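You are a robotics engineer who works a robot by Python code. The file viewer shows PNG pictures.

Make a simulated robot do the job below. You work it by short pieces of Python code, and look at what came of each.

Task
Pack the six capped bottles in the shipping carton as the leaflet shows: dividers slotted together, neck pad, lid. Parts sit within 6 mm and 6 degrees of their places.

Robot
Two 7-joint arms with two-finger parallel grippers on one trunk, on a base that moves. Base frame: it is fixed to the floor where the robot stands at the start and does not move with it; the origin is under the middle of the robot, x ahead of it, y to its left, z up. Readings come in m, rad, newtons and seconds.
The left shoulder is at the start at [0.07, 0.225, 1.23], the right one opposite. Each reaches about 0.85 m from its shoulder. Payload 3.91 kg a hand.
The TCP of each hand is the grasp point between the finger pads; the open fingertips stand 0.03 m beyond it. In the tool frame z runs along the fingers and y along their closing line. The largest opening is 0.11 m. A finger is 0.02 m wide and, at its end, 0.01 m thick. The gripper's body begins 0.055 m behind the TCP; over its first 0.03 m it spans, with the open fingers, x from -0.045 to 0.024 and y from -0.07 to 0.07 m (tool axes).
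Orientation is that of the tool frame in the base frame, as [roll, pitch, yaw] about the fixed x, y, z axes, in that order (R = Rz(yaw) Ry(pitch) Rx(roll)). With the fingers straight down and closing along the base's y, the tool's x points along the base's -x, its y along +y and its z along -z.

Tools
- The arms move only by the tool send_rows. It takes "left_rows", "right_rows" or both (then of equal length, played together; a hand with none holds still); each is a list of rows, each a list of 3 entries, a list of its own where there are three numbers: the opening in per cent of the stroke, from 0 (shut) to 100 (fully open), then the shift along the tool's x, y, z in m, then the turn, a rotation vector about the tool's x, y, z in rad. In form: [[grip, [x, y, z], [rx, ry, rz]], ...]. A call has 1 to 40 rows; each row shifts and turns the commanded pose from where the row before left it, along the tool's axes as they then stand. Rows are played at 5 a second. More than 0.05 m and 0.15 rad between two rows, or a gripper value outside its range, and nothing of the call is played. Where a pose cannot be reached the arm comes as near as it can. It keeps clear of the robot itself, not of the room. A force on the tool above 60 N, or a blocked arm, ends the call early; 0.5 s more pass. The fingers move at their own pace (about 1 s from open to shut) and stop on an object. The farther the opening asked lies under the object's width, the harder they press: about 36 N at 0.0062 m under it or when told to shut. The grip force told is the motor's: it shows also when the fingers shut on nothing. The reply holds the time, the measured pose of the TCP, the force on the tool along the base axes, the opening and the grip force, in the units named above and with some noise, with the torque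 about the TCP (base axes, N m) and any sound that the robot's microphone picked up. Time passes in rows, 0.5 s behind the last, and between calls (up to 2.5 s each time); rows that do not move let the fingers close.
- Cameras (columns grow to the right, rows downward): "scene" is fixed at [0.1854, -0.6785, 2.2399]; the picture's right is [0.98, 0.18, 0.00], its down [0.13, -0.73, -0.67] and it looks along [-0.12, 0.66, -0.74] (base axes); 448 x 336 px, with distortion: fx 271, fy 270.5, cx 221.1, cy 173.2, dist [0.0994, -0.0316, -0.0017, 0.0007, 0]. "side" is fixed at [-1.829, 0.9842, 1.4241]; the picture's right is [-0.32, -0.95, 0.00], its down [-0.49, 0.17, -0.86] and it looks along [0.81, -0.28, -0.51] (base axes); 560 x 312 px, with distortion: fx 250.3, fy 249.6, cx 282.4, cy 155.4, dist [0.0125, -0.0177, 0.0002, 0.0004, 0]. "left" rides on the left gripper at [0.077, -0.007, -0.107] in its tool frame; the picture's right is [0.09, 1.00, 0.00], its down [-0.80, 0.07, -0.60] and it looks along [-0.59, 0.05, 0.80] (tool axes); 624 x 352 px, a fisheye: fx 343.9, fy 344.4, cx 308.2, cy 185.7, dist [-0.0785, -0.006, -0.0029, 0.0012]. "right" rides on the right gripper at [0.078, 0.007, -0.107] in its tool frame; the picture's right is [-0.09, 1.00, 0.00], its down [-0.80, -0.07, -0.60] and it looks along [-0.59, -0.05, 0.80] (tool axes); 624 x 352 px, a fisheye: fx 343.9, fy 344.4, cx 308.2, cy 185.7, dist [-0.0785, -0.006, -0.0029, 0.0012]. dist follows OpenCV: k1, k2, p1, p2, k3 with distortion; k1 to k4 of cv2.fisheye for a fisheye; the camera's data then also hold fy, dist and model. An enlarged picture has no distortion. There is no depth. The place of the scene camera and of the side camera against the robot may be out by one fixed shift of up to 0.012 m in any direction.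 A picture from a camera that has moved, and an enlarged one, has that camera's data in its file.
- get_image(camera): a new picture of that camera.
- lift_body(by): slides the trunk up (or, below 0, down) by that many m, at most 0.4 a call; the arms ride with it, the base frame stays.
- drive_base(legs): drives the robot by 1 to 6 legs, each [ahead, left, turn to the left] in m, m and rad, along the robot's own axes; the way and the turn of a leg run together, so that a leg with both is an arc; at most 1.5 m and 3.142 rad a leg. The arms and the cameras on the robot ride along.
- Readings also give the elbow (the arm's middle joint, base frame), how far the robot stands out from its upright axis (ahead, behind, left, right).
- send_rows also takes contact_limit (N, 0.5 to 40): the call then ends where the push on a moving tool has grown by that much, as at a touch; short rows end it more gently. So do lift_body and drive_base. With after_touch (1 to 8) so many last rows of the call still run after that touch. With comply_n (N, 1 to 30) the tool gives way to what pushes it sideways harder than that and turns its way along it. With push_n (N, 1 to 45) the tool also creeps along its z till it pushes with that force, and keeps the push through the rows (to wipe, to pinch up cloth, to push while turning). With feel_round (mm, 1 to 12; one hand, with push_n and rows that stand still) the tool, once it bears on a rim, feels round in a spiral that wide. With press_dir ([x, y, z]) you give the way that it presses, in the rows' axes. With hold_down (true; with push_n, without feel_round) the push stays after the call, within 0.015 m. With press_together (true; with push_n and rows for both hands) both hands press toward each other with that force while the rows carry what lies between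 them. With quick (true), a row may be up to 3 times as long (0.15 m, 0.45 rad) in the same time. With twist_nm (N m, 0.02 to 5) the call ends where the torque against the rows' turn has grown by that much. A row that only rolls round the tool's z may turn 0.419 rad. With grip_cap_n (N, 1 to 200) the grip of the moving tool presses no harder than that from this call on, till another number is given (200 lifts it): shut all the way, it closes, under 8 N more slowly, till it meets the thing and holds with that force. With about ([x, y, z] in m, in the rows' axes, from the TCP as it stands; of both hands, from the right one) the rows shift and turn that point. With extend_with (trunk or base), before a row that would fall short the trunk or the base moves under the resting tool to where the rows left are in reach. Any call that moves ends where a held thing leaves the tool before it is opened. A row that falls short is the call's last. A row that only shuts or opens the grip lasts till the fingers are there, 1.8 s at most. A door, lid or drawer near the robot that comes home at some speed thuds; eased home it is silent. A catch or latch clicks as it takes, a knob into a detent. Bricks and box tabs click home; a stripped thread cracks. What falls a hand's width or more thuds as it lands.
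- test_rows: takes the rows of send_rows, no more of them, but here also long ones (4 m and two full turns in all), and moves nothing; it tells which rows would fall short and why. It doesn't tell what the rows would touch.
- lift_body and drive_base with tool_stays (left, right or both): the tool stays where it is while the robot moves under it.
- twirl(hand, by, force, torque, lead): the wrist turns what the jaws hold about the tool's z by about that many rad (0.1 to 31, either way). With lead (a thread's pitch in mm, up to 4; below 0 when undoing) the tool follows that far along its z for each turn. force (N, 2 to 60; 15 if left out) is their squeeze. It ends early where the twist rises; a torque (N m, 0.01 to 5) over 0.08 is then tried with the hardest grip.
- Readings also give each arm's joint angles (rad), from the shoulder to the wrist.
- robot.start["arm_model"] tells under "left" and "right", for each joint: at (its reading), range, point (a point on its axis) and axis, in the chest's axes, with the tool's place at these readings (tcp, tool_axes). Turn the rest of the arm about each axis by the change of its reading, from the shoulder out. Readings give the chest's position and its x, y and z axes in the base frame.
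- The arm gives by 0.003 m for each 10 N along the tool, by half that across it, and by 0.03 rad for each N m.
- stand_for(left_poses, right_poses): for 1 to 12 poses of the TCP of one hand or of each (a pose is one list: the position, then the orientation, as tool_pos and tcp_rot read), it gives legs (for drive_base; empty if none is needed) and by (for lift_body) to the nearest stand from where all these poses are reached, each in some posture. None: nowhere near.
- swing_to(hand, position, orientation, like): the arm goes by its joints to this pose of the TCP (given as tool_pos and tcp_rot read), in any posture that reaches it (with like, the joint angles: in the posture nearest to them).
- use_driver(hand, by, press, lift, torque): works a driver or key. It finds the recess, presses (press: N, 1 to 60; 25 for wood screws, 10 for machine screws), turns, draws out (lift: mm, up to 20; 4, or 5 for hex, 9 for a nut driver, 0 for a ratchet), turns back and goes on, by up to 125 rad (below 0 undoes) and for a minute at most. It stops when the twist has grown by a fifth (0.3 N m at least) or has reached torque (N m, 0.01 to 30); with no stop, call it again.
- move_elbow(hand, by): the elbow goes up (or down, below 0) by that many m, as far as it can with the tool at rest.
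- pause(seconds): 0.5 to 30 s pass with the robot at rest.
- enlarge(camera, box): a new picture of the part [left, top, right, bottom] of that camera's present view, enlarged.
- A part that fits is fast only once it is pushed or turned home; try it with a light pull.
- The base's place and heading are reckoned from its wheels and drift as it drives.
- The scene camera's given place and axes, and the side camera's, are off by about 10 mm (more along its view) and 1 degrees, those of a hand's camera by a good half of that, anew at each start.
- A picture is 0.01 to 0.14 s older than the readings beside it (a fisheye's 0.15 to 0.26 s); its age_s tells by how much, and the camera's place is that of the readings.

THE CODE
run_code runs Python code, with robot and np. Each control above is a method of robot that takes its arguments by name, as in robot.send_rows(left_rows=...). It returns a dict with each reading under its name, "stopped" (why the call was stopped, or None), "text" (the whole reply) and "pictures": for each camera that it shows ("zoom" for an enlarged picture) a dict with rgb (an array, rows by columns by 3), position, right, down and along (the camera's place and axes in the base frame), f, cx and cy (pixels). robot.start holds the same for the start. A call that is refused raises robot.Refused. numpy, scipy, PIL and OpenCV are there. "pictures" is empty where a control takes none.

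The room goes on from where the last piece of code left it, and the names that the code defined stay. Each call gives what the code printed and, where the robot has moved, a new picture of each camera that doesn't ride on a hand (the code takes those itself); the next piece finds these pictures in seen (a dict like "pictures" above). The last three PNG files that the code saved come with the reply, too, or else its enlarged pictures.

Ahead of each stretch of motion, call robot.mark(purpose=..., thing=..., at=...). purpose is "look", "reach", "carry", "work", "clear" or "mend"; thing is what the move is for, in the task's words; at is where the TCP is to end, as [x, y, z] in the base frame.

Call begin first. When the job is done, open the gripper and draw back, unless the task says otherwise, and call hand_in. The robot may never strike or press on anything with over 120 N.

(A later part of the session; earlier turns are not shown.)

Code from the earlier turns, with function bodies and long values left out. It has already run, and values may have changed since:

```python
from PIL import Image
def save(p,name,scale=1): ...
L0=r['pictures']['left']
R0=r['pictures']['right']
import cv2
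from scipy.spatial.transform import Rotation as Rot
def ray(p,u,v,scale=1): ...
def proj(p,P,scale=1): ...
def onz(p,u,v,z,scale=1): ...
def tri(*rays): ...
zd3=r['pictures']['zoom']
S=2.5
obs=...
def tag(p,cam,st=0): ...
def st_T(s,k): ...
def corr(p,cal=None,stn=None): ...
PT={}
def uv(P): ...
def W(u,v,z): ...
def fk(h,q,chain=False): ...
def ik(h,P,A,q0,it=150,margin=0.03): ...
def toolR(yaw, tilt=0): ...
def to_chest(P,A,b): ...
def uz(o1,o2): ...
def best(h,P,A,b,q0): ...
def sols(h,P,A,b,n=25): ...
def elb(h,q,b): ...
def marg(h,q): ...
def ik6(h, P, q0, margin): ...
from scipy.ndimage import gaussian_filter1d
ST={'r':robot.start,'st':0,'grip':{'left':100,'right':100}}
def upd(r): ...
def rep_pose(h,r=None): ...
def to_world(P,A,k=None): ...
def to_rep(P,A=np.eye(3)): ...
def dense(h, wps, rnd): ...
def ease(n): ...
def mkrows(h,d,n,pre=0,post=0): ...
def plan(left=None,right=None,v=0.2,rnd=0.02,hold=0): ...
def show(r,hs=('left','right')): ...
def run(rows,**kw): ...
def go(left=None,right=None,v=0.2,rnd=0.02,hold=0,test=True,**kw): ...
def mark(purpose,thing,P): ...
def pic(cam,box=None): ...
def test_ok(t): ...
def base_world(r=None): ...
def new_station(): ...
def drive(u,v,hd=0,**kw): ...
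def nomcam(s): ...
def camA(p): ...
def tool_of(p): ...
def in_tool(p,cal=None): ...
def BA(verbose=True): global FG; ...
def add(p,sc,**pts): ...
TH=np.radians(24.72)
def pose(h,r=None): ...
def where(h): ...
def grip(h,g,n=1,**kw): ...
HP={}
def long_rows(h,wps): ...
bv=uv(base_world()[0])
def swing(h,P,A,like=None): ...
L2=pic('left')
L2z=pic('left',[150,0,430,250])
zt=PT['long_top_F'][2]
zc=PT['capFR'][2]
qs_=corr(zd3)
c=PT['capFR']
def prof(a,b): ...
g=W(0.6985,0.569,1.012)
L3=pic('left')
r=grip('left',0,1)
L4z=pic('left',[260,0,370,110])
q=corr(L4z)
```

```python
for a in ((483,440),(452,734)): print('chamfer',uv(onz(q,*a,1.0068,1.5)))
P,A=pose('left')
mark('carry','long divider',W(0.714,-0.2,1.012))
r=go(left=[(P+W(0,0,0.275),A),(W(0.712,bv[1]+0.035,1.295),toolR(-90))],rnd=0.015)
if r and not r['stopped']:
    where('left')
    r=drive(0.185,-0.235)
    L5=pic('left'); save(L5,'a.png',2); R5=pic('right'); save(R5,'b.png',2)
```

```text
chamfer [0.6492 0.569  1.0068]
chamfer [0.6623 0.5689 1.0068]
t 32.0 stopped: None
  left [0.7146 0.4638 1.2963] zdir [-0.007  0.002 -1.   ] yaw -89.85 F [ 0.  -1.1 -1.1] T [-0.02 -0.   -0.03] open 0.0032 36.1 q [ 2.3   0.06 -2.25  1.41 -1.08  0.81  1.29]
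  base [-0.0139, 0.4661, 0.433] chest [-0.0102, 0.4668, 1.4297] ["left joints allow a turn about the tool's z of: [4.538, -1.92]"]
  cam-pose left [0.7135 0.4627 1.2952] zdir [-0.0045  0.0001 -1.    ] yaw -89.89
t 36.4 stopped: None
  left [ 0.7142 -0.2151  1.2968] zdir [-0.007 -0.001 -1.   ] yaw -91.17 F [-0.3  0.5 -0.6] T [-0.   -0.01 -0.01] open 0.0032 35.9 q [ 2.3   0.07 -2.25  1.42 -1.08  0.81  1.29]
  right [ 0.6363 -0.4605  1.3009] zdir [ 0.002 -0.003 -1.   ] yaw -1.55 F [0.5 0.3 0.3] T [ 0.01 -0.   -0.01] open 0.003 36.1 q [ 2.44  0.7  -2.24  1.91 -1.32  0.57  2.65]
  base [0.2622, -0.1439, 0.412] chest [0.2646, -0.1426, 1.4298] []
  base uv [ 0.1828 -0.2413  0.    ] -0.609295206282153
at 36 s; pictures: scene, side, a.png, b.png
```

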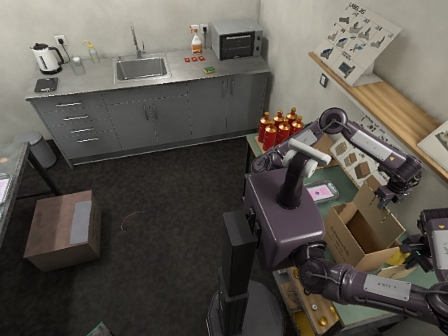

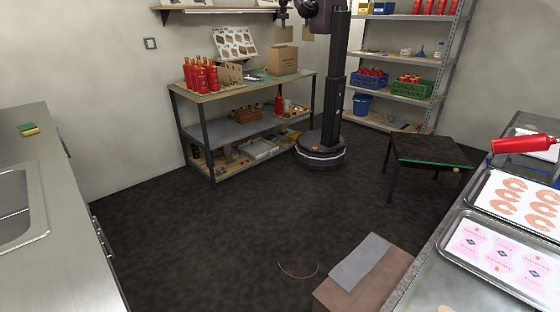

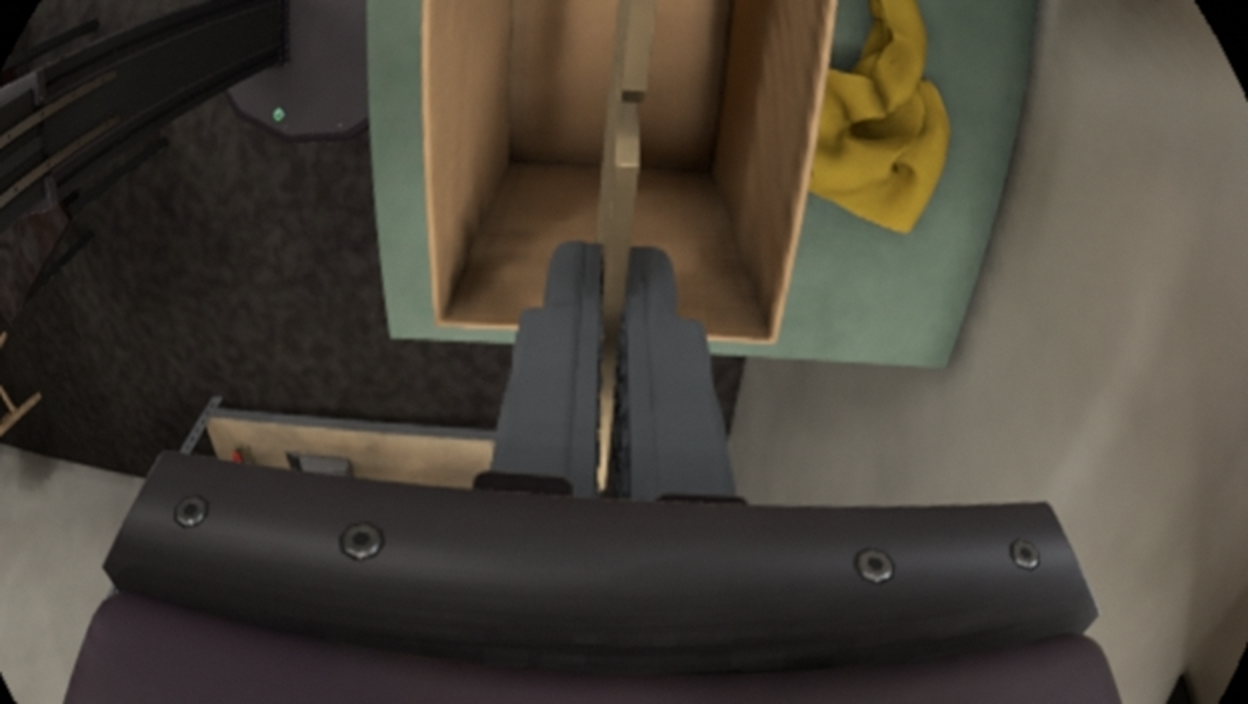

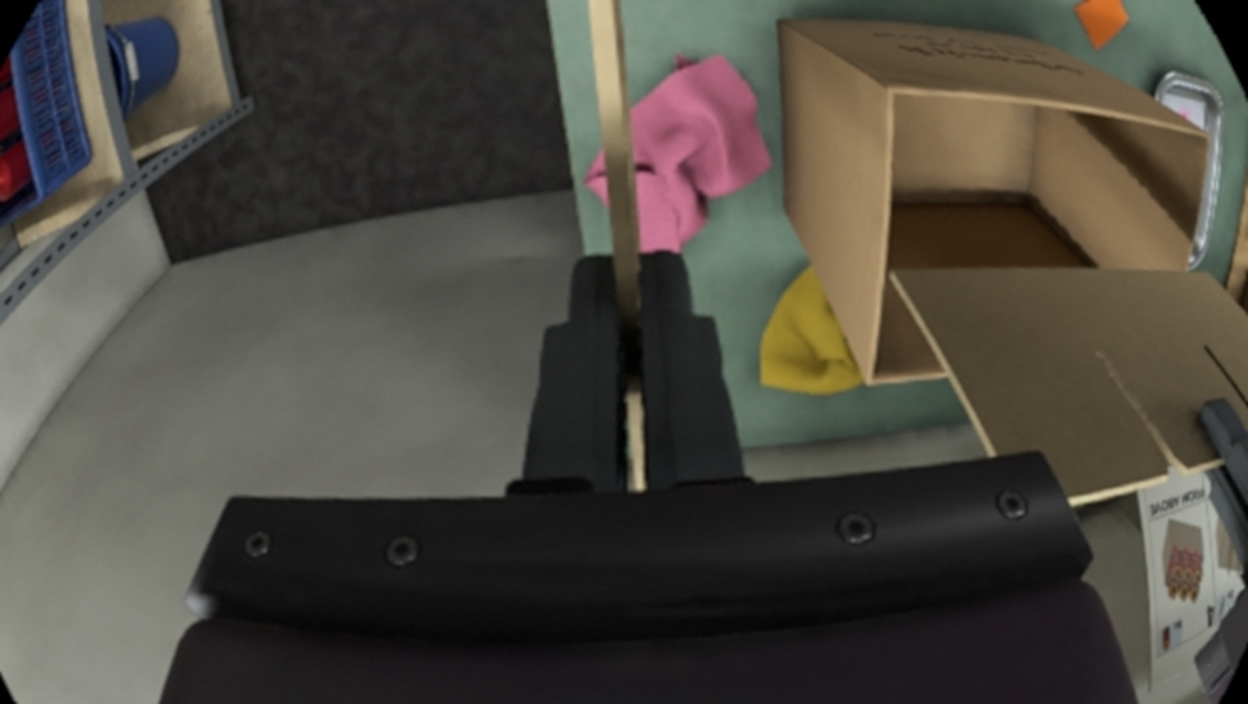

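```python
L5z=pic('left',[195,0,425,200]); save(L5z,'a.png',2); R5z=pic('right',[380,0,620,230]); save(R5z,'b.png',2)
S5z=pic('scene',[335,160,415,260]); save(S5z,'c.png',3)
```

```text
at 36 s; pictures: a.png, b.png, c.png
```

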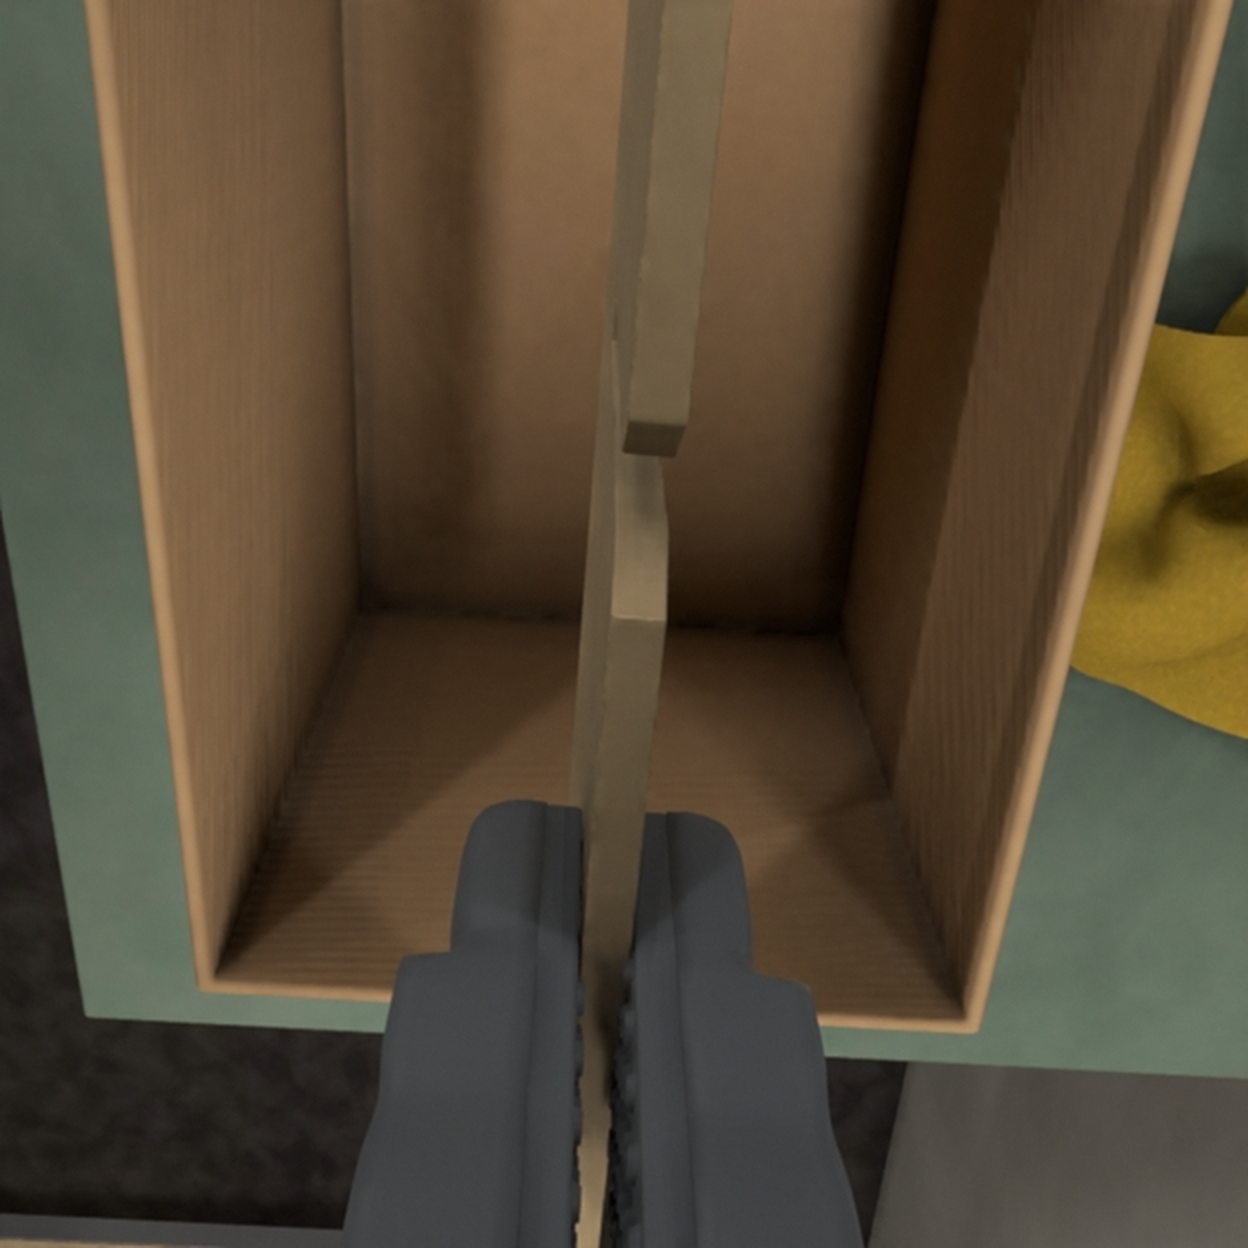

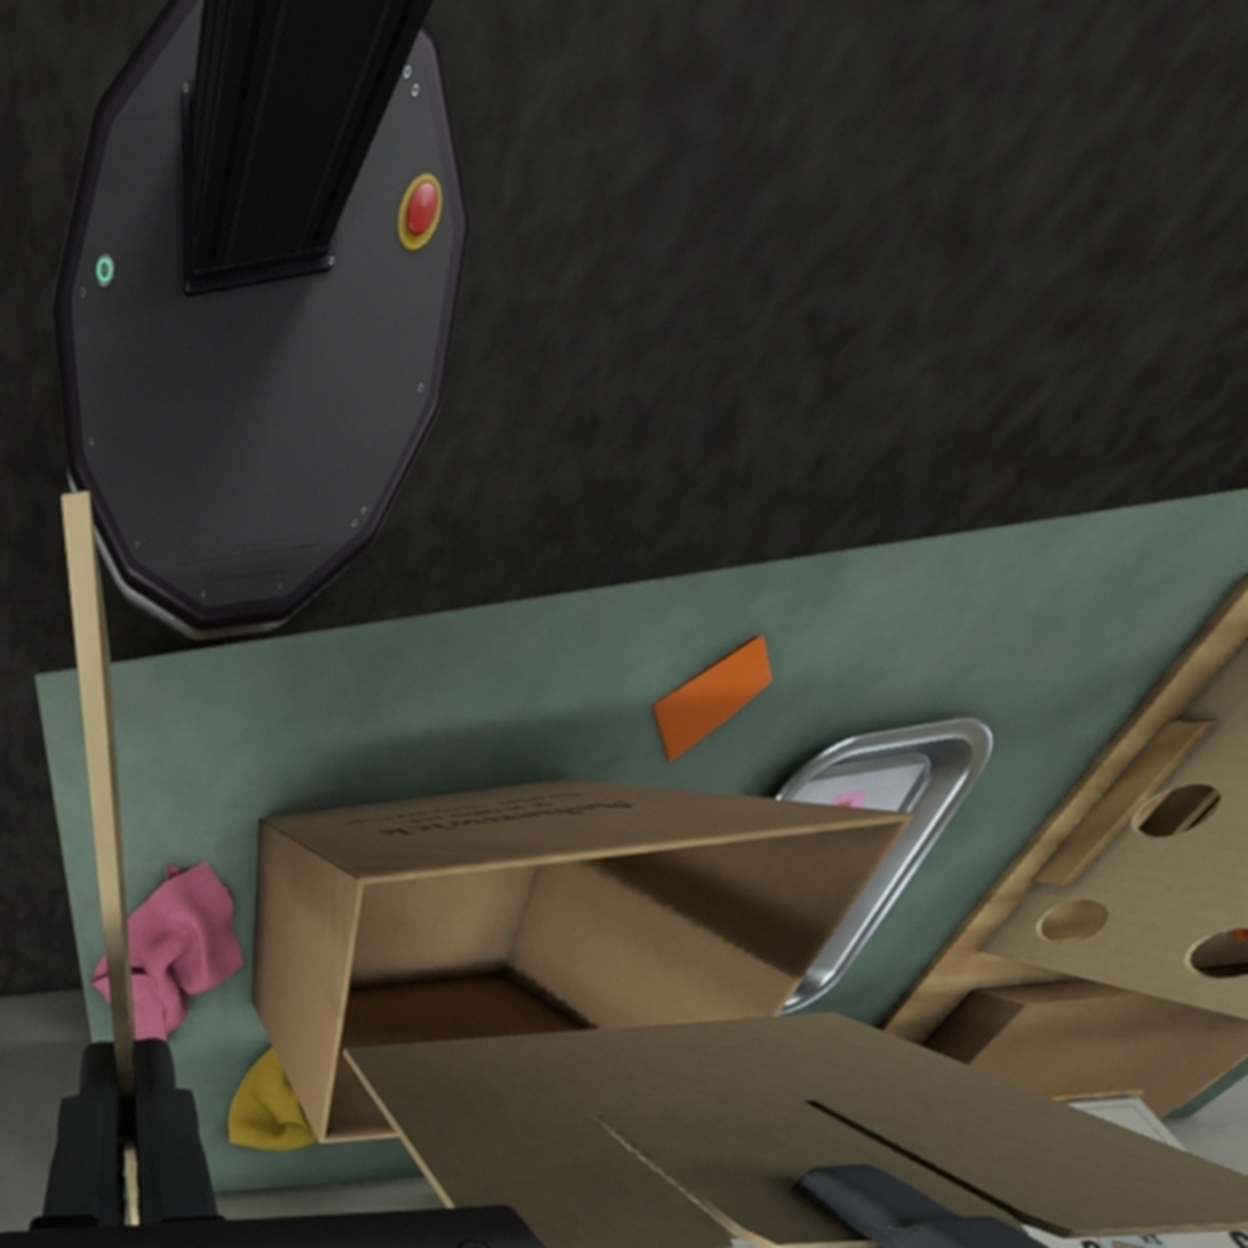

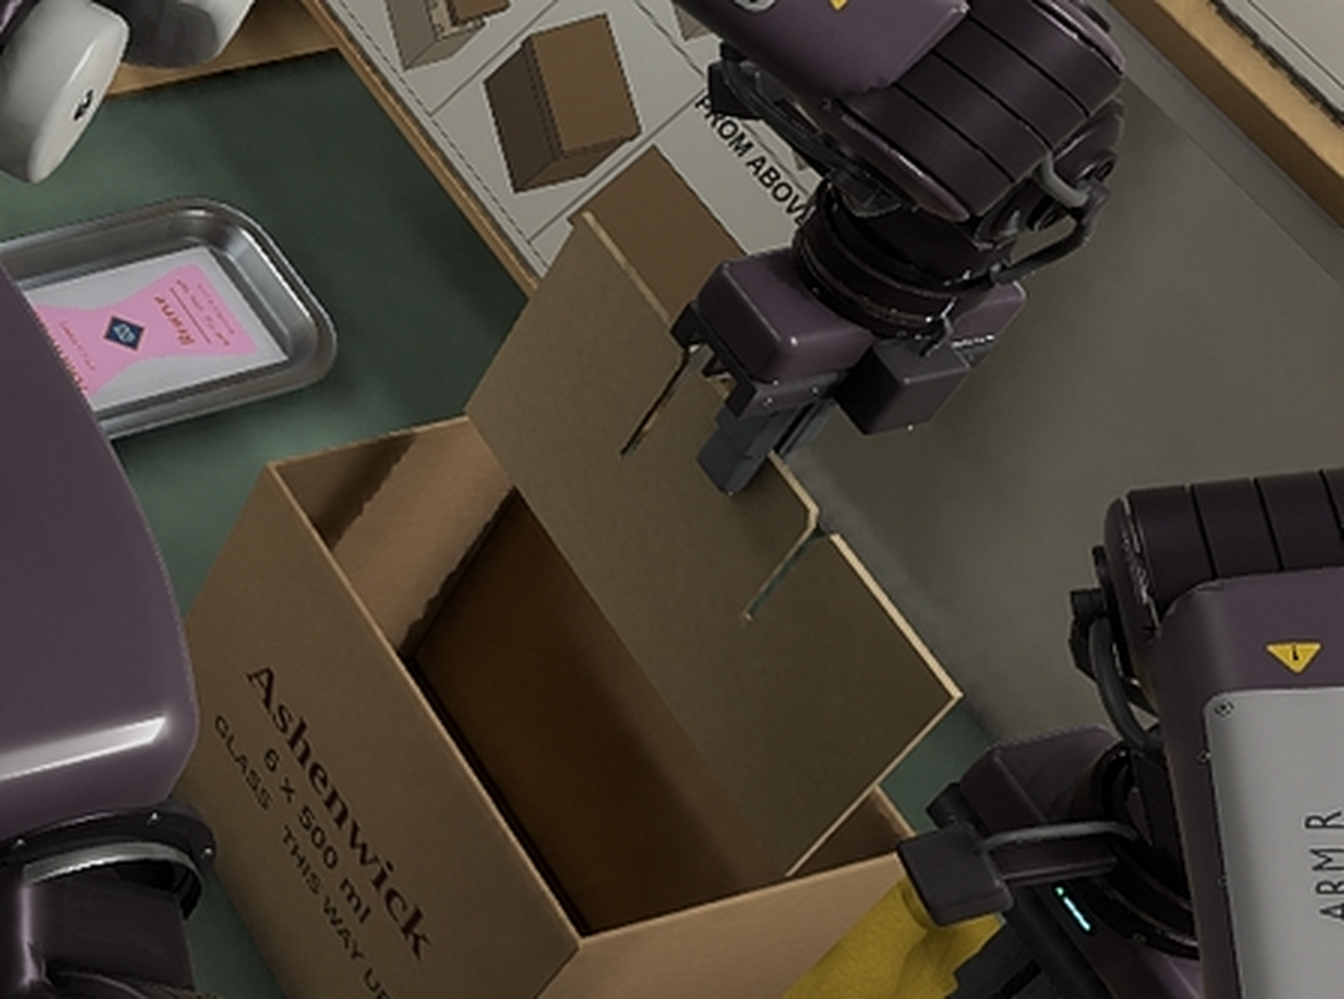

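```python
add(L5z,2,c_top_FR=(199,991),c_top_BR=(979,1033),table_FR=(85,1016))
add(R5z,2,c_top_FR=(357,877),c_top_FL=(911,814),c_top_BR=(322,1143),c_bot_FR=(263,819),c_bot_BR=(253,1000),table_FR=(35,675),lid_top_FR=(1018,1003) if False else (1018,1003))
obs['lid_top_FR'].pop()
add(S5z,3,c_top_FL=(268,466),c_top_FR=(581,944))
add(S5z,3,hl_bot_L=(467,413),hl_top_R=(962,695),hl_top_L=(587,213),hl_s1=(623,454),hl_s2=(747,618))
add(R5z,2,hl_bot_L=(835,1013),hl_bot_R=(345,1051),hl_s1=(809,1101),hl_s2=(599,1117))
del obs['hl_top_R'],obs['hl_top_L'],obs['hl_bot_R']
obs['table_FR']=[o for o in obs['table_FR'] if o[0] is not R0 and o[0] is not L0]
BA()
for n in PT:
    if n[:2] in('c_','hl'): print(n,uv(PT[n]))
where('left'); where('right')
# long divider's points in the tool frame
P0,A0=HP['long']; cl=W(0.6988,0.569,1.0068)
LD={n:A0.T@(cl+W(a,0,z)-P0) for n,(a,z) in dict(bL=(-0.128,-0.15),bR=(0.128,-0.15),tL=(-0.128,0),tR=(0.128,0),s1=(-0.044,-0.075),s2=(0.044,-0.075)).items()}
P,A=pose('left')
for n,x in LD.items(): print(n,uv(P+A@x),proj(corr(R5z),P+A@x,2).round(),proj(corr(S5z),P+A@x,3).round())
q=corr(L5z)
for a in ((87,0),(108,0),(1206,0),(1232,0),(217,976),(963,1017),(199,991),(979,1033)): print(a,uv(onz(q,*a,PT['c_top_FR'][2],2)))
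for a in ((362,609),(840,635)): print('floor',uv(onz(q,*a,PT['c_bot_FR'][2]+0.003,2)))
```

```text
cost 48.6 n 181
[('c_top_BR', 'left', 2, [-1.2, -0.5], 2.1), ('lid_bot_FR', 'right', 1, [1.7, 1.3], 2.1), ('tipR2', 'scene', 0, [-1.1, -5.3], 2.7)]
{'scene': array([-0.0034,  0.0048, -0.0109, -0.0053,  0.0057,  0.005 ]), 'side': array([-0.0047,  0.0071,  0.0055,  0.0146,  0.0004,  0.0045]), 'left': array([ 0.0014,  0.0011,  0.0053,  0.0023, -0.0003,  0.0049]), 'right': array([-0.0024, -0.    , -0.0033, -0.0042, -0.0072, -0.0052])}
{0: array([0., 0., 0.]), 1: array([-0.0007, -0.0013,  0.0079]), 2: array([-0.0001,  0.002 ,  0.0059])} [0.0095 0.029  0.0005]
c_top_FL [ 0.6258 -0.0696  1.1036]
c_top_BL [ 0.8033 -0.0687  1.1038]
c_top_BR [ 0.804  -0.3355  1.1039]
c_bot_FL [ 0.6259 -0.0696  0.8482]
c_bot_FR [ 0.6255 -0.3351  0.8481]
c_top_FR [ 0.6255 -0.3352  1.1039]
c_bot_BL [ 0.8033 -0.0687  0.848 ]
c_bot_BR [ 0.8039 -0.3354  0.848 ]
hl_bot_L [ 0.7117 -0.0881  1.1419]
hl_s1 [ 0.7134 -0.1665  1.2128]
hl_s2 [ 0.7087 -0.2587  1.218 ]
  cam-pose left [ 0.7116 -0.2153  1.296 ] zdir [-0.0031 -0.0003 -1.    ] yaw -91.36
  cam-pose right [ 0.6293 -0.4597  1.3013] zdir [ 0.0014 -0.0033 -1.    ] yaw -1.77
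bL [ 0.7148 -0.0869  1.141 ] [ 832. 1016.] [471. 410.]
bR [ 0.7085 -0.3428  1.1403] [ 345. 1053.] [791. 877.]
tL [ 0.7151 -0.0873  1.291 ] [1345. 1221.] [589. 214.]
tR [ 0.7088 -0.3433  1.2903] [ 489. 1262.] [960. 698.]
s1 [ 0.7128 -0.1711  1.2158] [ 806. 1105.] [630. 459.]
s2 [ 0.7107 -0.2591  1.2155] [ 592. 1119.] [748. 621.]
(87, 0) [ 0.6263 -0.1509  1.1039]
(108, 0) [ 0.6296 -0.1507  1.1039]
(1206, 0) [ 0.8016 -0.1404  1.1039]
(1232, 0) [ 0.8056 -0.1401  1.1039]
(217, 976) [ 0.6299 -0.3309  1.1039]
(963, 1017) [ 0.8008 -0.3318  1.1039]
(199, 991) [ 0.6255 -0.3352  1.1039]
(979, 1033) [ 0.8053 -0.3359  1.1039]
floor [ 0.6292 -0.3333  0.8511]
floor [ 0.8025 -0.3324  0.8511]
at 36 s; pictures: none, as the robot has not moved
```

```python
CC=W(0.7155,-0.2018,0); RIM=1.1039; FLOOR=0.851
Along=toolR(-90,0.19)
def tcp_for(A,loc,target): return target-A@loc
mid=(LD['bL']+LD['bR'])/2; print(mid)
r=go(left=[(tcp_for(Along,mid,CC+W(0,0,RIM+0.008)),Along)],v=0.1,hold=1); where('left')
P,A=pose('left')
for n in ('bL','bR'): print(n,uv(P+A@LD[n]))
def zoom_at(cam,P,half):
    c=proj(corr(pic(cam)),P); return pic(cam,[c[0]-half,c[1]-half,c[0]+half,c[1]+half])
def zoom_at(cam,P,half):
    p=pic(cam); H,Wd=p['rgb'].shape[:2]; c=proj(corr(p),P); c=np.clip(c,[half,half],[Wd-half,H-half])
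    return pic(cam,[c[0]-half,c[1]-half,c[0]+half,c[1]+half])
def overlay(p,pts,scale=1,gamma=1,lines=()):
    im=(np.clip((p['rgb']/255.)**gamma,0,1)*255).astype('uint8'); im=cv2.resize(im,None,fx=scale,fy=scale,interpolation=cv2.INTER_CUBIC); q=corr(p)
    for a,b in lines:
        for f in np.linspace(0,1,40):
            c=proj(q,a+(b-a)*f,scale)
            if np.abs(c).max()<5000: cv2.circle(im,tuple(int(round(x)) for x in c),1,(0,255,255),-1)
    for X in pts:
        c=proj(q,X,scale)
        if np.abs(c).max()<5000: cv2.circle(im,tuple(int(round(x)) for x in c),2,(0,255,0),-1)
    return im
def rect(c,du,dv,z): 
    K=[c*[1,1,0]+W(a*du,b*dv,z) for a,b in ((-1,-1),(-1,1),(1,1),(1,-1))]; return [(K[i],K[(i+1)%4]) for i in range(4)]
za=zoom_at('right',P+A@LD['bL'],30); zb=zoom_at('right',P+A@LD['bR'],30)
pts=[P+A@LD[n] +W(-0.002,0,0) for n in ('bL','bR')]
Image.fromarray(np.hstack([overlay(z,pts,1.2,0.8,rect(CC,0.086,0.13,RIM)) for z in (zb,za)])).save('a.png')
zc_=zoom_at('scene',CC+W(0,0,RIM),35); Image.fromarray(overlay(zc_,pts,3,0.8,rect(CC,0.086,0.13,RIM))).save('b.png')
```

```text
[0.0005 0.0005 0.1553]
t 37.6 stopped: None
  left [ 0.7144 -0.2042  1.2694] zdir [-0.004 -0.004 -1.   ] yaw -90.08 F [-0.1  0.8  0.2] T [ 0.03  0.01 -0.01] open 0.0032 35.6 q [ 2.24  0.11 -2.26  1.45 -1.06  0.73  1.31]
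  base [0.2623, -0.144, 0.412] chest [0.2653, -0.1447, 1.4284] ["left joints allow a turn about the tool's z of: [4.538, -1.92]"]
  cam-pose left [ 0.7149 -0.2045  1.269 ] zdir [-0.0036 -0.0019 -1.    ] yaw -90.08
bL [ 0.7151 -0.0763  1.1139]
bR [ 0.7145 -0.3323  1.1135]
at 38 s; pictures: scene, side, a.png, b.png
```

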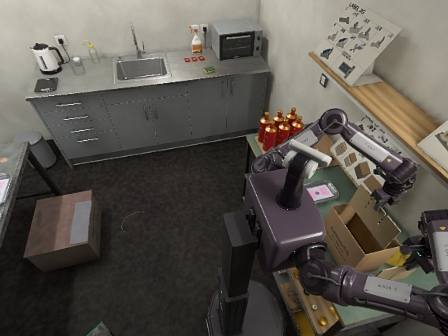

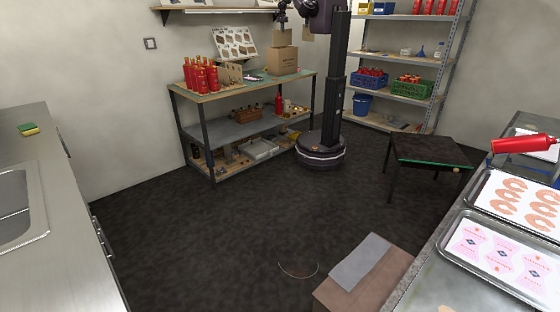

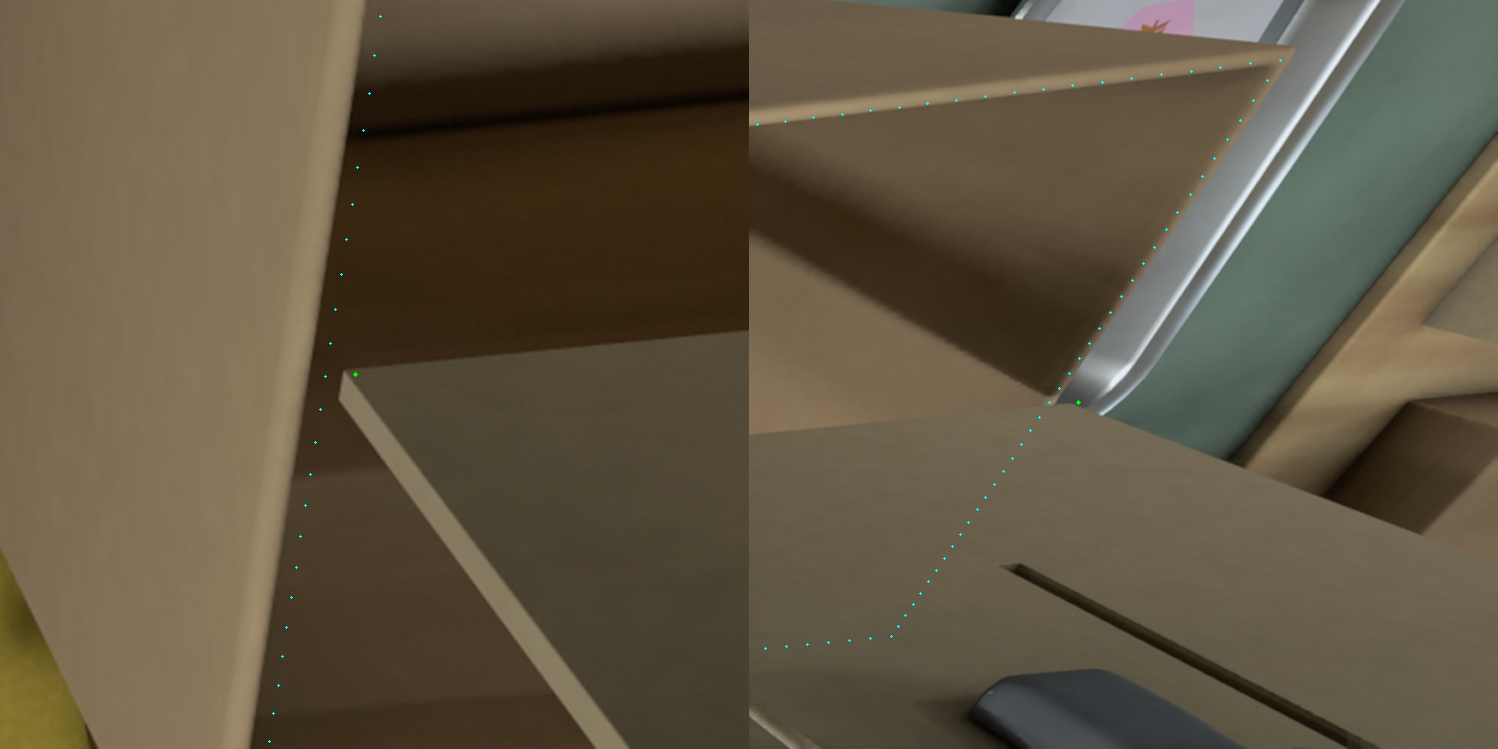

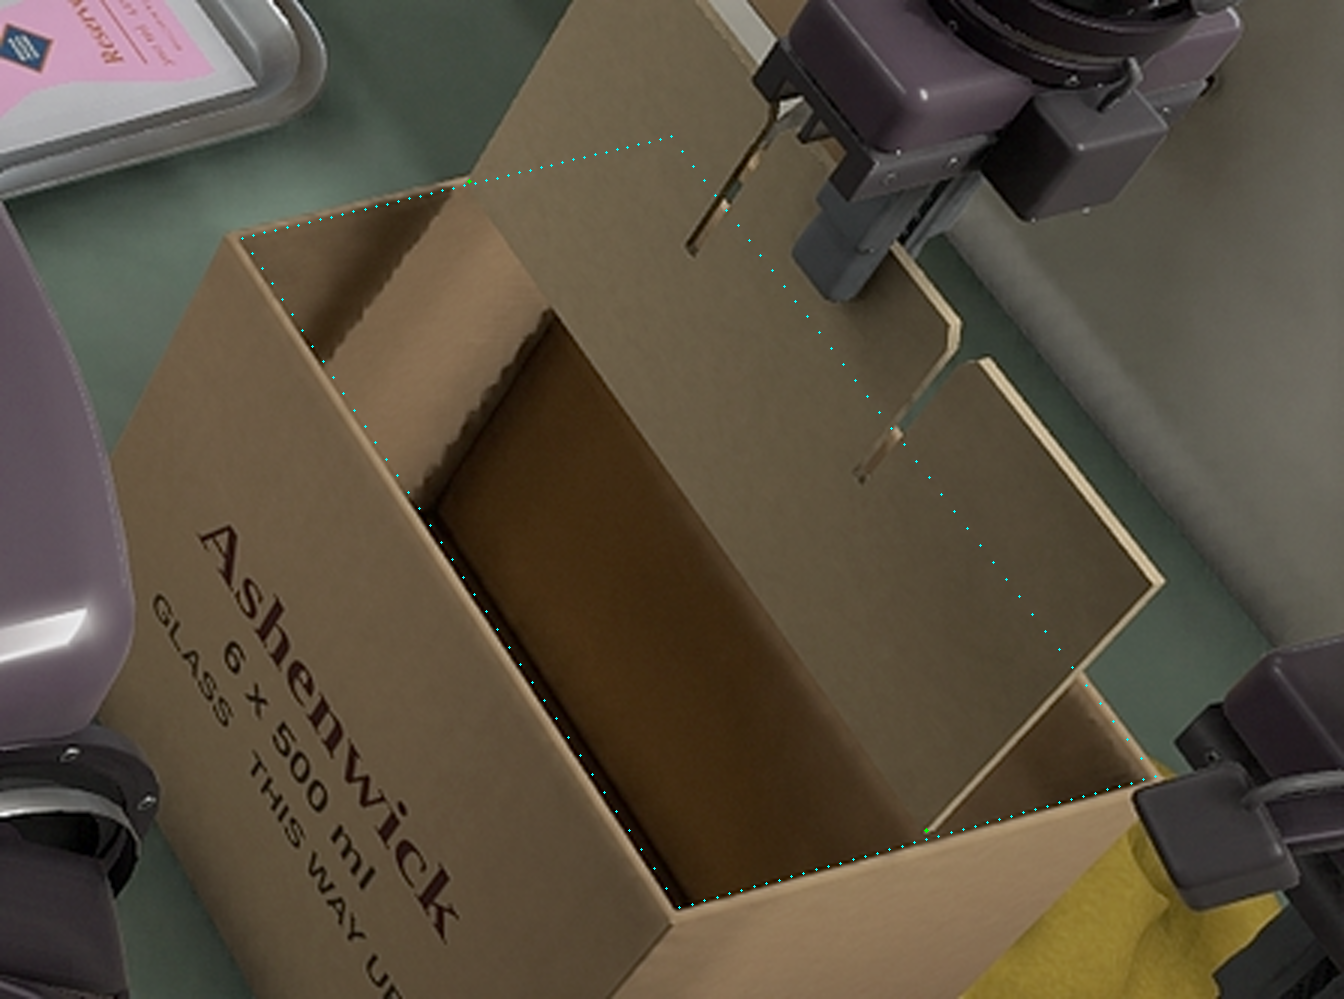

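```python
r=go(left=[(tcp_for(Along,mid,CC+W(0,0,RIM+0.006)),Along),(tcp_for(Along,mid,CC+W(0,0,RIM-0.02)),Along)],v=0.025,rnd=0.001,contact_limit=3); where('left')
P,A=pose('left')
for n in ('bL','bR'): print(n,uv(P+A@LD[n]))
za=zoom_at('right',CC+W(0,0.128,RIM),30); zb=zoom_at('right',CC+W(0,-0.128,RIM),30)
ln=rect(CC,0.086,0.13,RIM)+[(P+A@LD['b'+s]+W(-0.002,0,0),P+A@LD['t'+s]+W(-0.002,0,0)) for s in 'LR']
Image.fromarray(np.hstack([overlay(z,[],1.2,0.8,ln) for z in (zb,za)])).save('a.png')
```

```text
t 39.6 stopped: None
  left [ 0.7142 -0.2005  1.2386] zdir [ 0.003 -0.004 -1.   ] yaw -90.08 F [0.4 0.1 0.4] T [ 0.01 -0.03  0.01] open 0.0032 36.3 q [ 2.19  0.13 -2.26  1.47 -1.03  0.66  1.33]
  base [0.2623, -0.144, 0.412] chest [0.2654, -0.1452, 1.4298] ["left joints allow a turn about the tool's z of: [4.538, -1.745]"]
  cam-pose left [ 0.7146 -0.2001  1.2361] zdir [ 0.0026 -0.0033 -1.    ] yaw -90.06
bL [ 0.7157 -0.0722  1.0807]
bR [ 0.7152 -0.3282  1.0807]
at 40 s; pictures: scene, side, a.png
```

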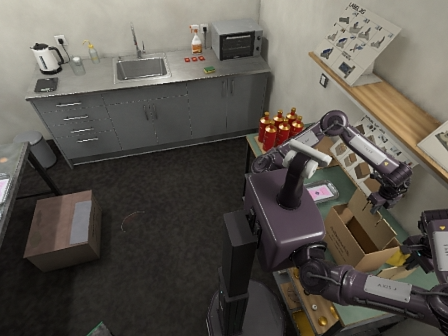

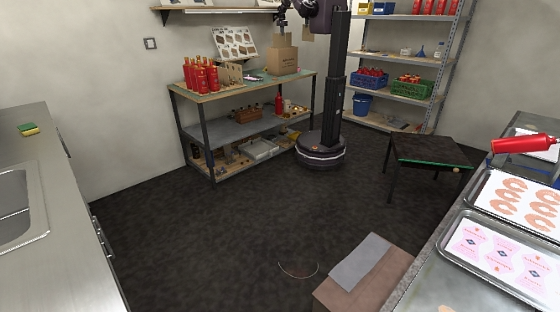

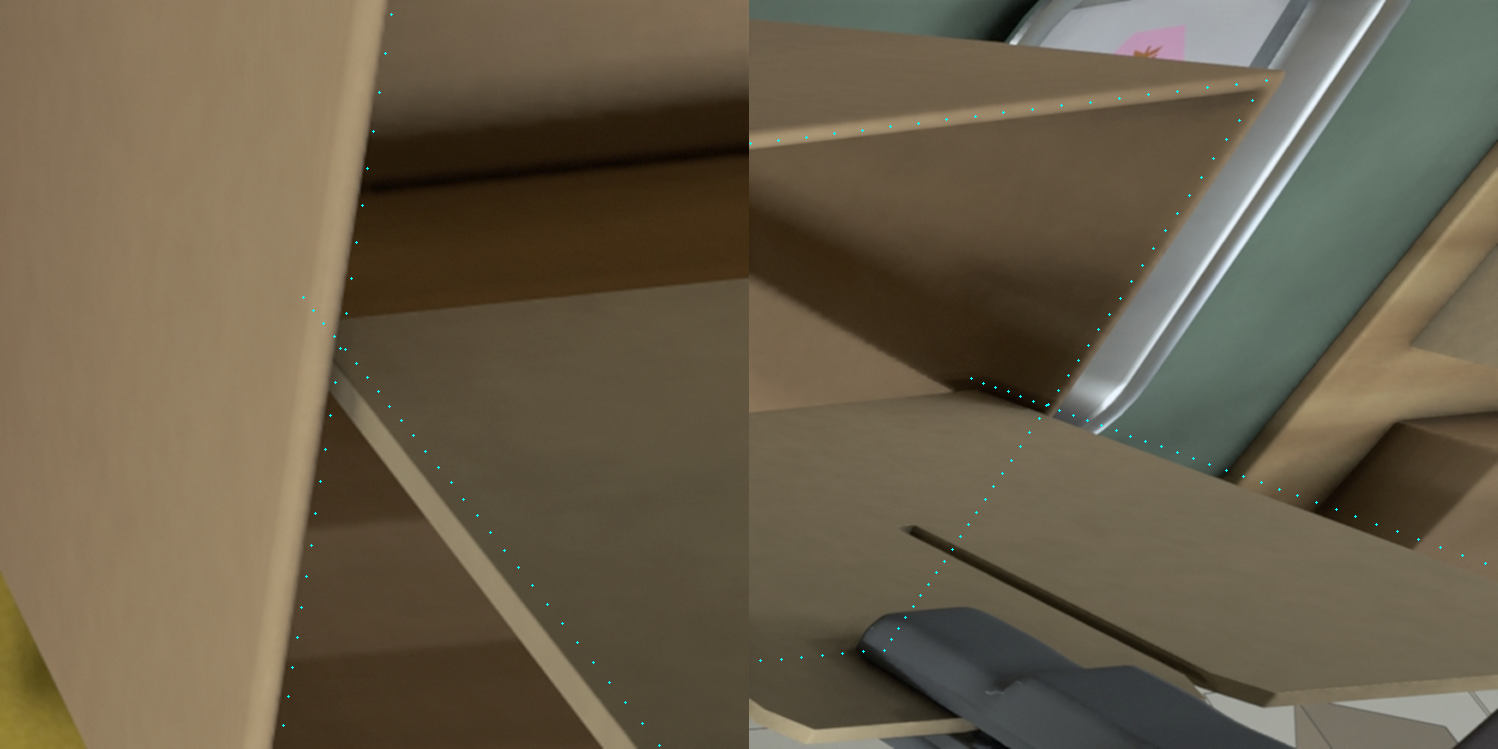

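```python
EST={}
def baseT(r=None):
    x,y,h=(r or ST['r'])['robot x, y, heading']; return Rot.from_rotvec([0,0,h]).as_matrix(),np.array([x,y,0.])
def blend(a,b,k):
    return a[0]+(b[0]-a[0])*k, Rot.from_rotvec(Rot.from_matrix(b[1]@a[1].T).as_rotvec()*k).as_matrix()@a[1]
def meas(h): return blend(rep_pose(h),tool_of(pic(h)),0.5)
def set_est(h,PA):
    R,t=baseT(); EST[h]=(R.T@(PA[0]-t),R.T@PA[1])
def get_est(h):
    R,t=baseT(); return R@EST[h][0]+t,R@EST[h][1]
def pose(h,r=None):
    if r is not None: return to_world(*rep_pose(h,r))
    return to_world(*get_est(h))
def fuse(h,pred=None,k=0.3):
    m=meas(h); p=get_est(h) if pred is None else pred
    d=m[0]-p[0]; w=Rot.from_matrix(m[1]@p[1].T).as_rotvec()
    if np.linalg.norm(d)>0.004 or np.linalg.norm(w)>0.02: k=1
    set_est(h,blend(p,m,k)); return uv(d)*1000,uv(w)*1000
def run(rows,**kw):
    pred={}
    for k,x in rows.items():
        h=k[:-5]; P,A=get_est(h)
        for g,d,w in x: P=P+A@np.array(d); A=A@Rot.from_rotvec(w).as_matrix()
        pred[h]=(P,A)
    r=upd(robot.send_rows(**rows,**kw))
    for k,x in rows.items(): ST['grip'][k[:-5]]=x[-1][0]
    show(r,list(pred))
    for h in ('left','right'):
        if h in pred:
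            d,w=fuse(h,pred[h],1 if r['stopped'] else 0.3); print('  off',h,d.round(1),w.round(1)); where(h)
        else: fuse(h,None,0.2)
    return r
def where(h):
    P,A=pose(h); B=Rot.from_rotvec([0,0,-TH]).as_matrix()@A
    print('  est',h,uv(P),'zdir',B[:,2].round(4),'yaw',round(np.degrees(np.arctan2(B[1,1],B[0,1]))-90,2))
set_est('right',meas('right'))
set_est('left',blend(to_rep(tcp_for(Along,mid,CC+W(0,0,RIM-0.02)),Along),meas('left'),0.5)); where('left'); where('right')
r=go(left=[(tcp_for(Along,mid,CC+W(0,0,FLOOR+0.012)),Along)],v=0.13)
L6=pic('left'); save(L6,'a.png',2)
```

```text
est left [ 0.7147 -0.201   1.2383] zdir [ 0.0013 -0.0035 -1.    ] yaw -90.03
  est right [ 0.6301 -0.4611  1.301 ] zdir [ 0.0019 -0.0005 -1.    ] yaw -1.78
t 42.7 stopped: None
  left [ 0.7146 -0.2014  1.0185] zdir [ 0.003 -0.004 -1.   ] yaw -90.08 F [-0.2  0.5  0.4] T [-0.01 -0.03  0.01] open 0.0032 35.9 q [ 1.63  0.1  -2.22  1.22 -0.96  0.26  1.21]
  base [0.2623, -0.144, 0.412] chest [0.2661, -0.1445, 1.429] ["left joints allow a turn about the tool's z of: [4.363, -2.094]"]
  off left [-0.  -0.3 -0.2] [-1.8 -2.6 -1.3]
  est left [ 0.715  -0.2018  1.0183] zdir [ 0.0008 -0.0039 -1.    ] yaw -90.02
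at 43 s; pictures: scene, side, a.png
```

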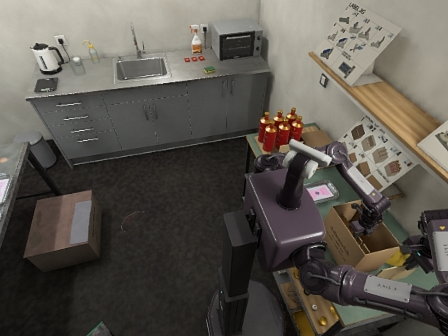

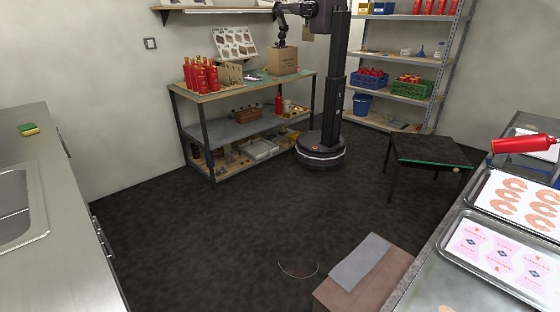

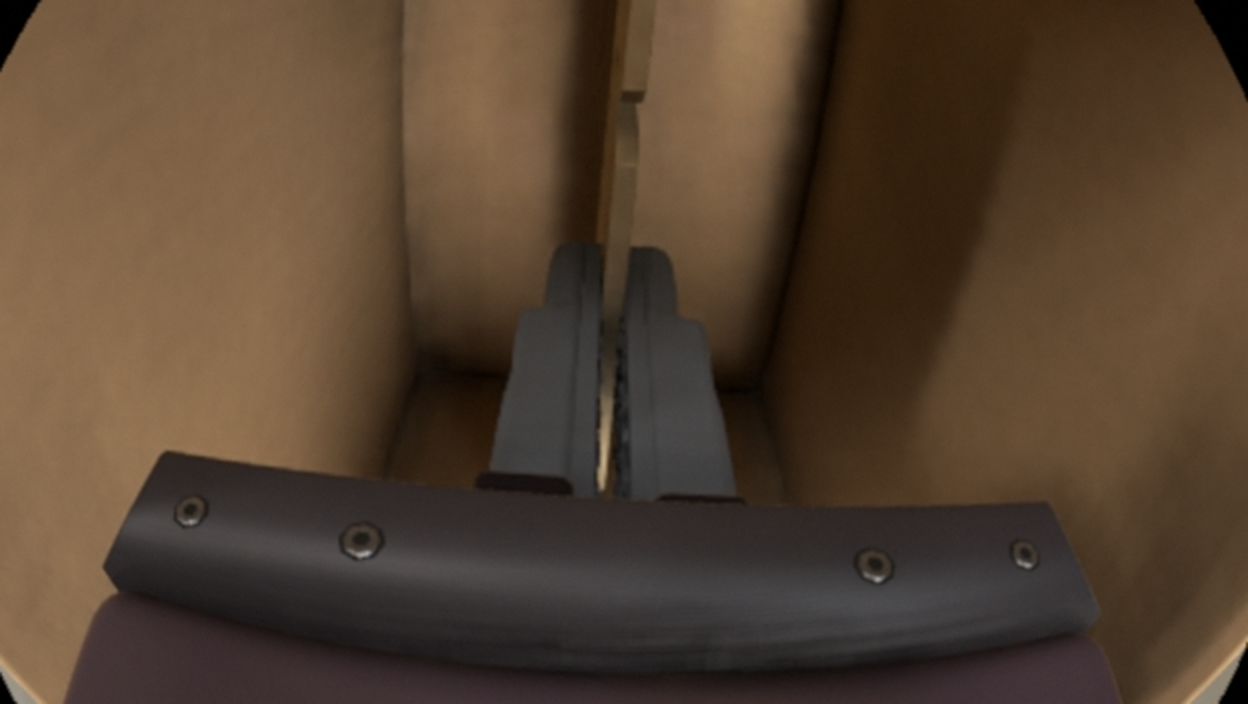

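```python
q=corr(L6)
for a in ((403,50),(412,300),(836,50),(775,330)): print('floor edge',uv(onz(q,*a,FLOOR,2)))
print(tool_of(L6)[0]-get_est('left')[0])
r=go(left=[(tcp_for(Along,mid,CC+W(0,0,FLOOR-0.005)),Along)],v=0.008,contact_limit=2)
P,A=pose('left')
for n in ('bL','bR'): print(n,uv(P+A@LD[n]))
```

```text
floor edge [ 0.6287 -0.1745  0.851 ]
floor edge [ 0.6283 -0.2944  0.851 ]
floor edge [ 0.8032 -0.1599  0.851 ]
floor edge [ 0.8016 -0.298   0.851 ]
[ 0.0007 -0.0005 -0.0005]
t 45.2 stopped: stopped in row 10 (left hand): the force on the tool changed by as much as was asked; the commanded pose now lies on the row's line, as far along as the tool got
  left [ 0.7146 -0.1995  1.0087] zdir [ 0.001 -0.003 -1.   ] yaw -90.08 F [-0.   0.1  0.2] T [ 0.05 -0.   -0.01] open 0.0032 35.9 q [ 1.6   0.09 -2.23  1.2  -0.95  0.25  1.2 ]
  base [0.2623, -0.144, 0.412] chest [0.2662, -0.1444, 1.429] ["left joints allow a turn about the tool's z of: [4.363, -2.094]", "stopped in row 10 (left hand): the force on the tool changed by as much as was asked; the commanded pose now lies on the row's line, as far along as the tool got"]
  off left [0.3 1.  6.5] [ 0.1 -2.  -1.3]
  est left [ 0.7154 -0.2008  1.0079] zdir [ 0.002  -0.0032 -1.    ] yaw -90.07
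bL [ 0.7164 -0.0728  0.8526]
bR [ 0.7159 -0.3288  0.8525]
at 45 s; pictures: scene, side
```

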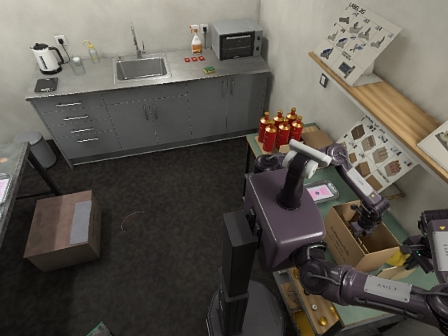

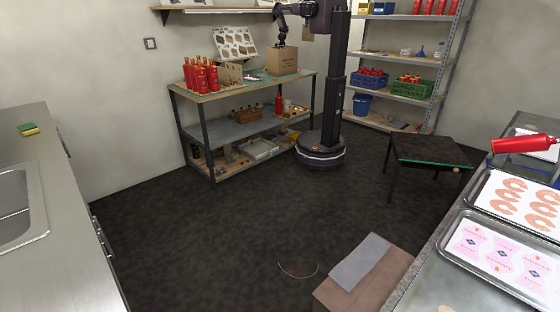

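```python
HP['long_rel']=pose('left')
mark('clear','long divider',pose('left')[0]+W(0,0,0.2))
r=grip('left',13,6)
L7=pic('left',[240,0,390,200]); save(L7,'a.png',1.6)
```

```text
t 46.9 stopped: None
  left [ 0.7151 -0.1995  1.0089] zdir [ 0.001 -0.003 -1.   ] yaw -90.08 F [-1.5 -0.3  0. ] T [-0.03 -0.01 -0.01] open 0.0142 0.0 q [ 1.6   0.09 -2.23  1.19 -0.96  0.25  1.2 ]
  base [0.2623, -0.144, 0.412] chest [0.2661, -0.1445, 1.429] ['left_mean force: [0.02, 0.02, 0.19]', 'right_mean force: [0.01, -0.1, -0.09]', "left joints allow a turn about the tool's z of: [4.363, -2.094]"]
  off left [ 1.   0.3 -0.1] [-0.3  0.1 -0.8]
  est left [ 0.7157 -0.2007  1.0079] zdir [ 0.002  -0.0033 -1.    ] yaw -90.09
at 47 s; pictures: scene, side, a.png
```

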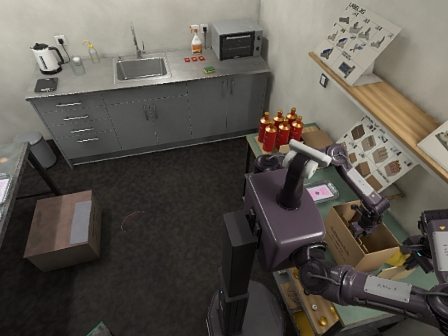

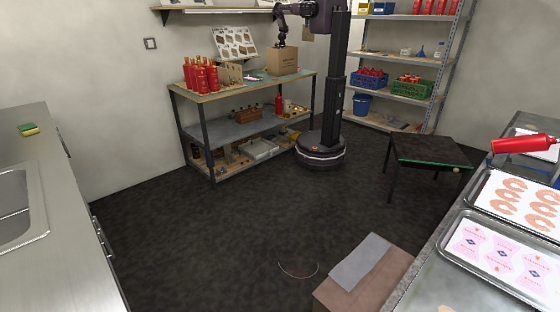

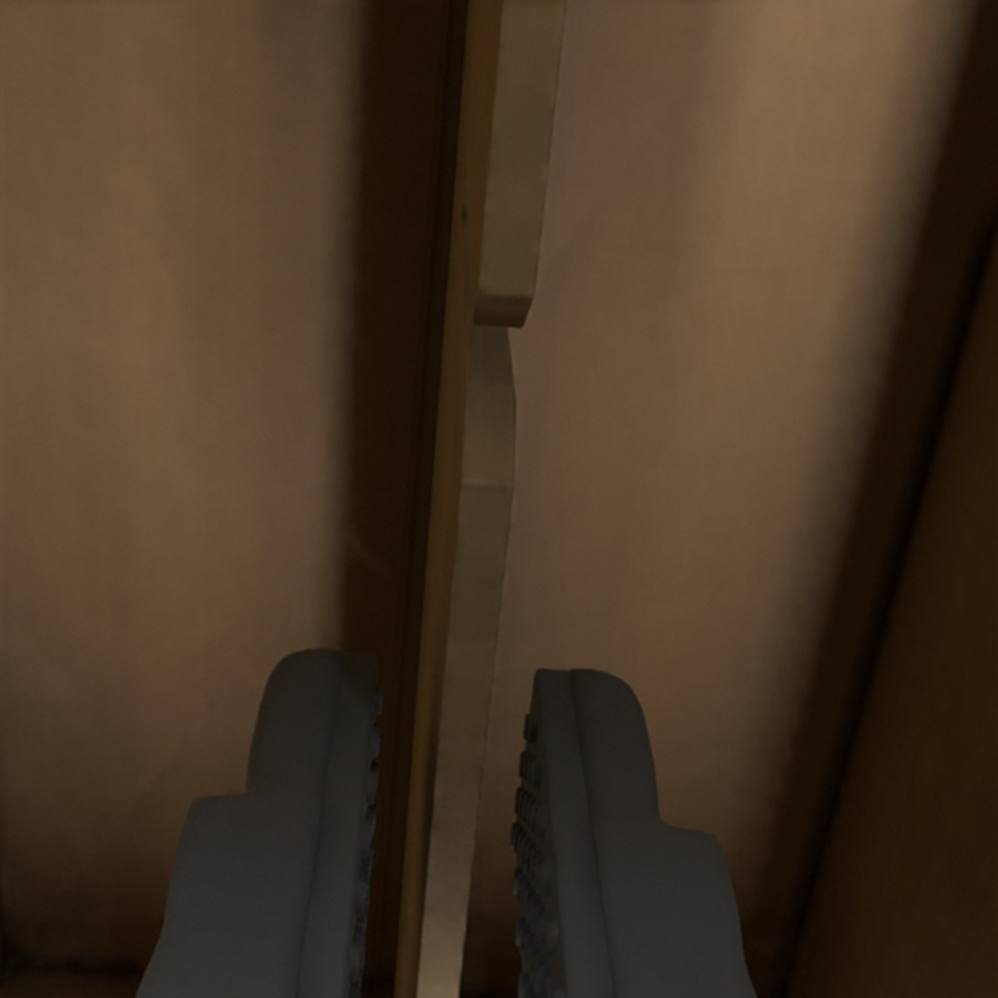

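```python
r=upd(robot.pause(seconds=3)); fuse('left',None,0.2); fuse('right',None,0.2)
L8=pic('left',[240,0,390,200])
a=L7['rgb'].astype(float).mean(2); b_=L8['rgb'].astype(float).mean(2)
for y in (100,400,560):
    ga=np.diff(gaussian_filter1d(a[y-8:y+8].mean(0),1)); gb=np.diff(gaussian_filter1d(b_[y-8:y+8].mean(0),1))
    print(y,[ (230+np.argsort(-np.abs(g[230:360]))[:6]).tolist() for g in (ga,gb)])
Image.fromarray(np.hstack([L7['rgb'],L8['rgb']])).save('a.png')
q=in_tool(L8)
for a_ in ((505,293),(488,486)):
    P,A=pose('left'); o,d=ray(q,*a_,1.6); o=P+A@o; d=A@d; print(uv(o+d*(1.002-o[2])/d[2]))
```

```text
100 [[285, 284, 343, 305, 286, 306], [285, 284, 343, 305, 286, 306]]
400 [[262, 279, 263, 278, 261, 280], [262, 279, 263, 280, 278, 261]]
560 [[265, 266, 292, 264, 293, 291], [265, 266, 292, 264, 293, 250]]
[ 0.7161 -0.1515  1.002 ]
[ 0.7162 -0.1652  1.002 ]
at 50 s; pictures: scene, side, a.png
```

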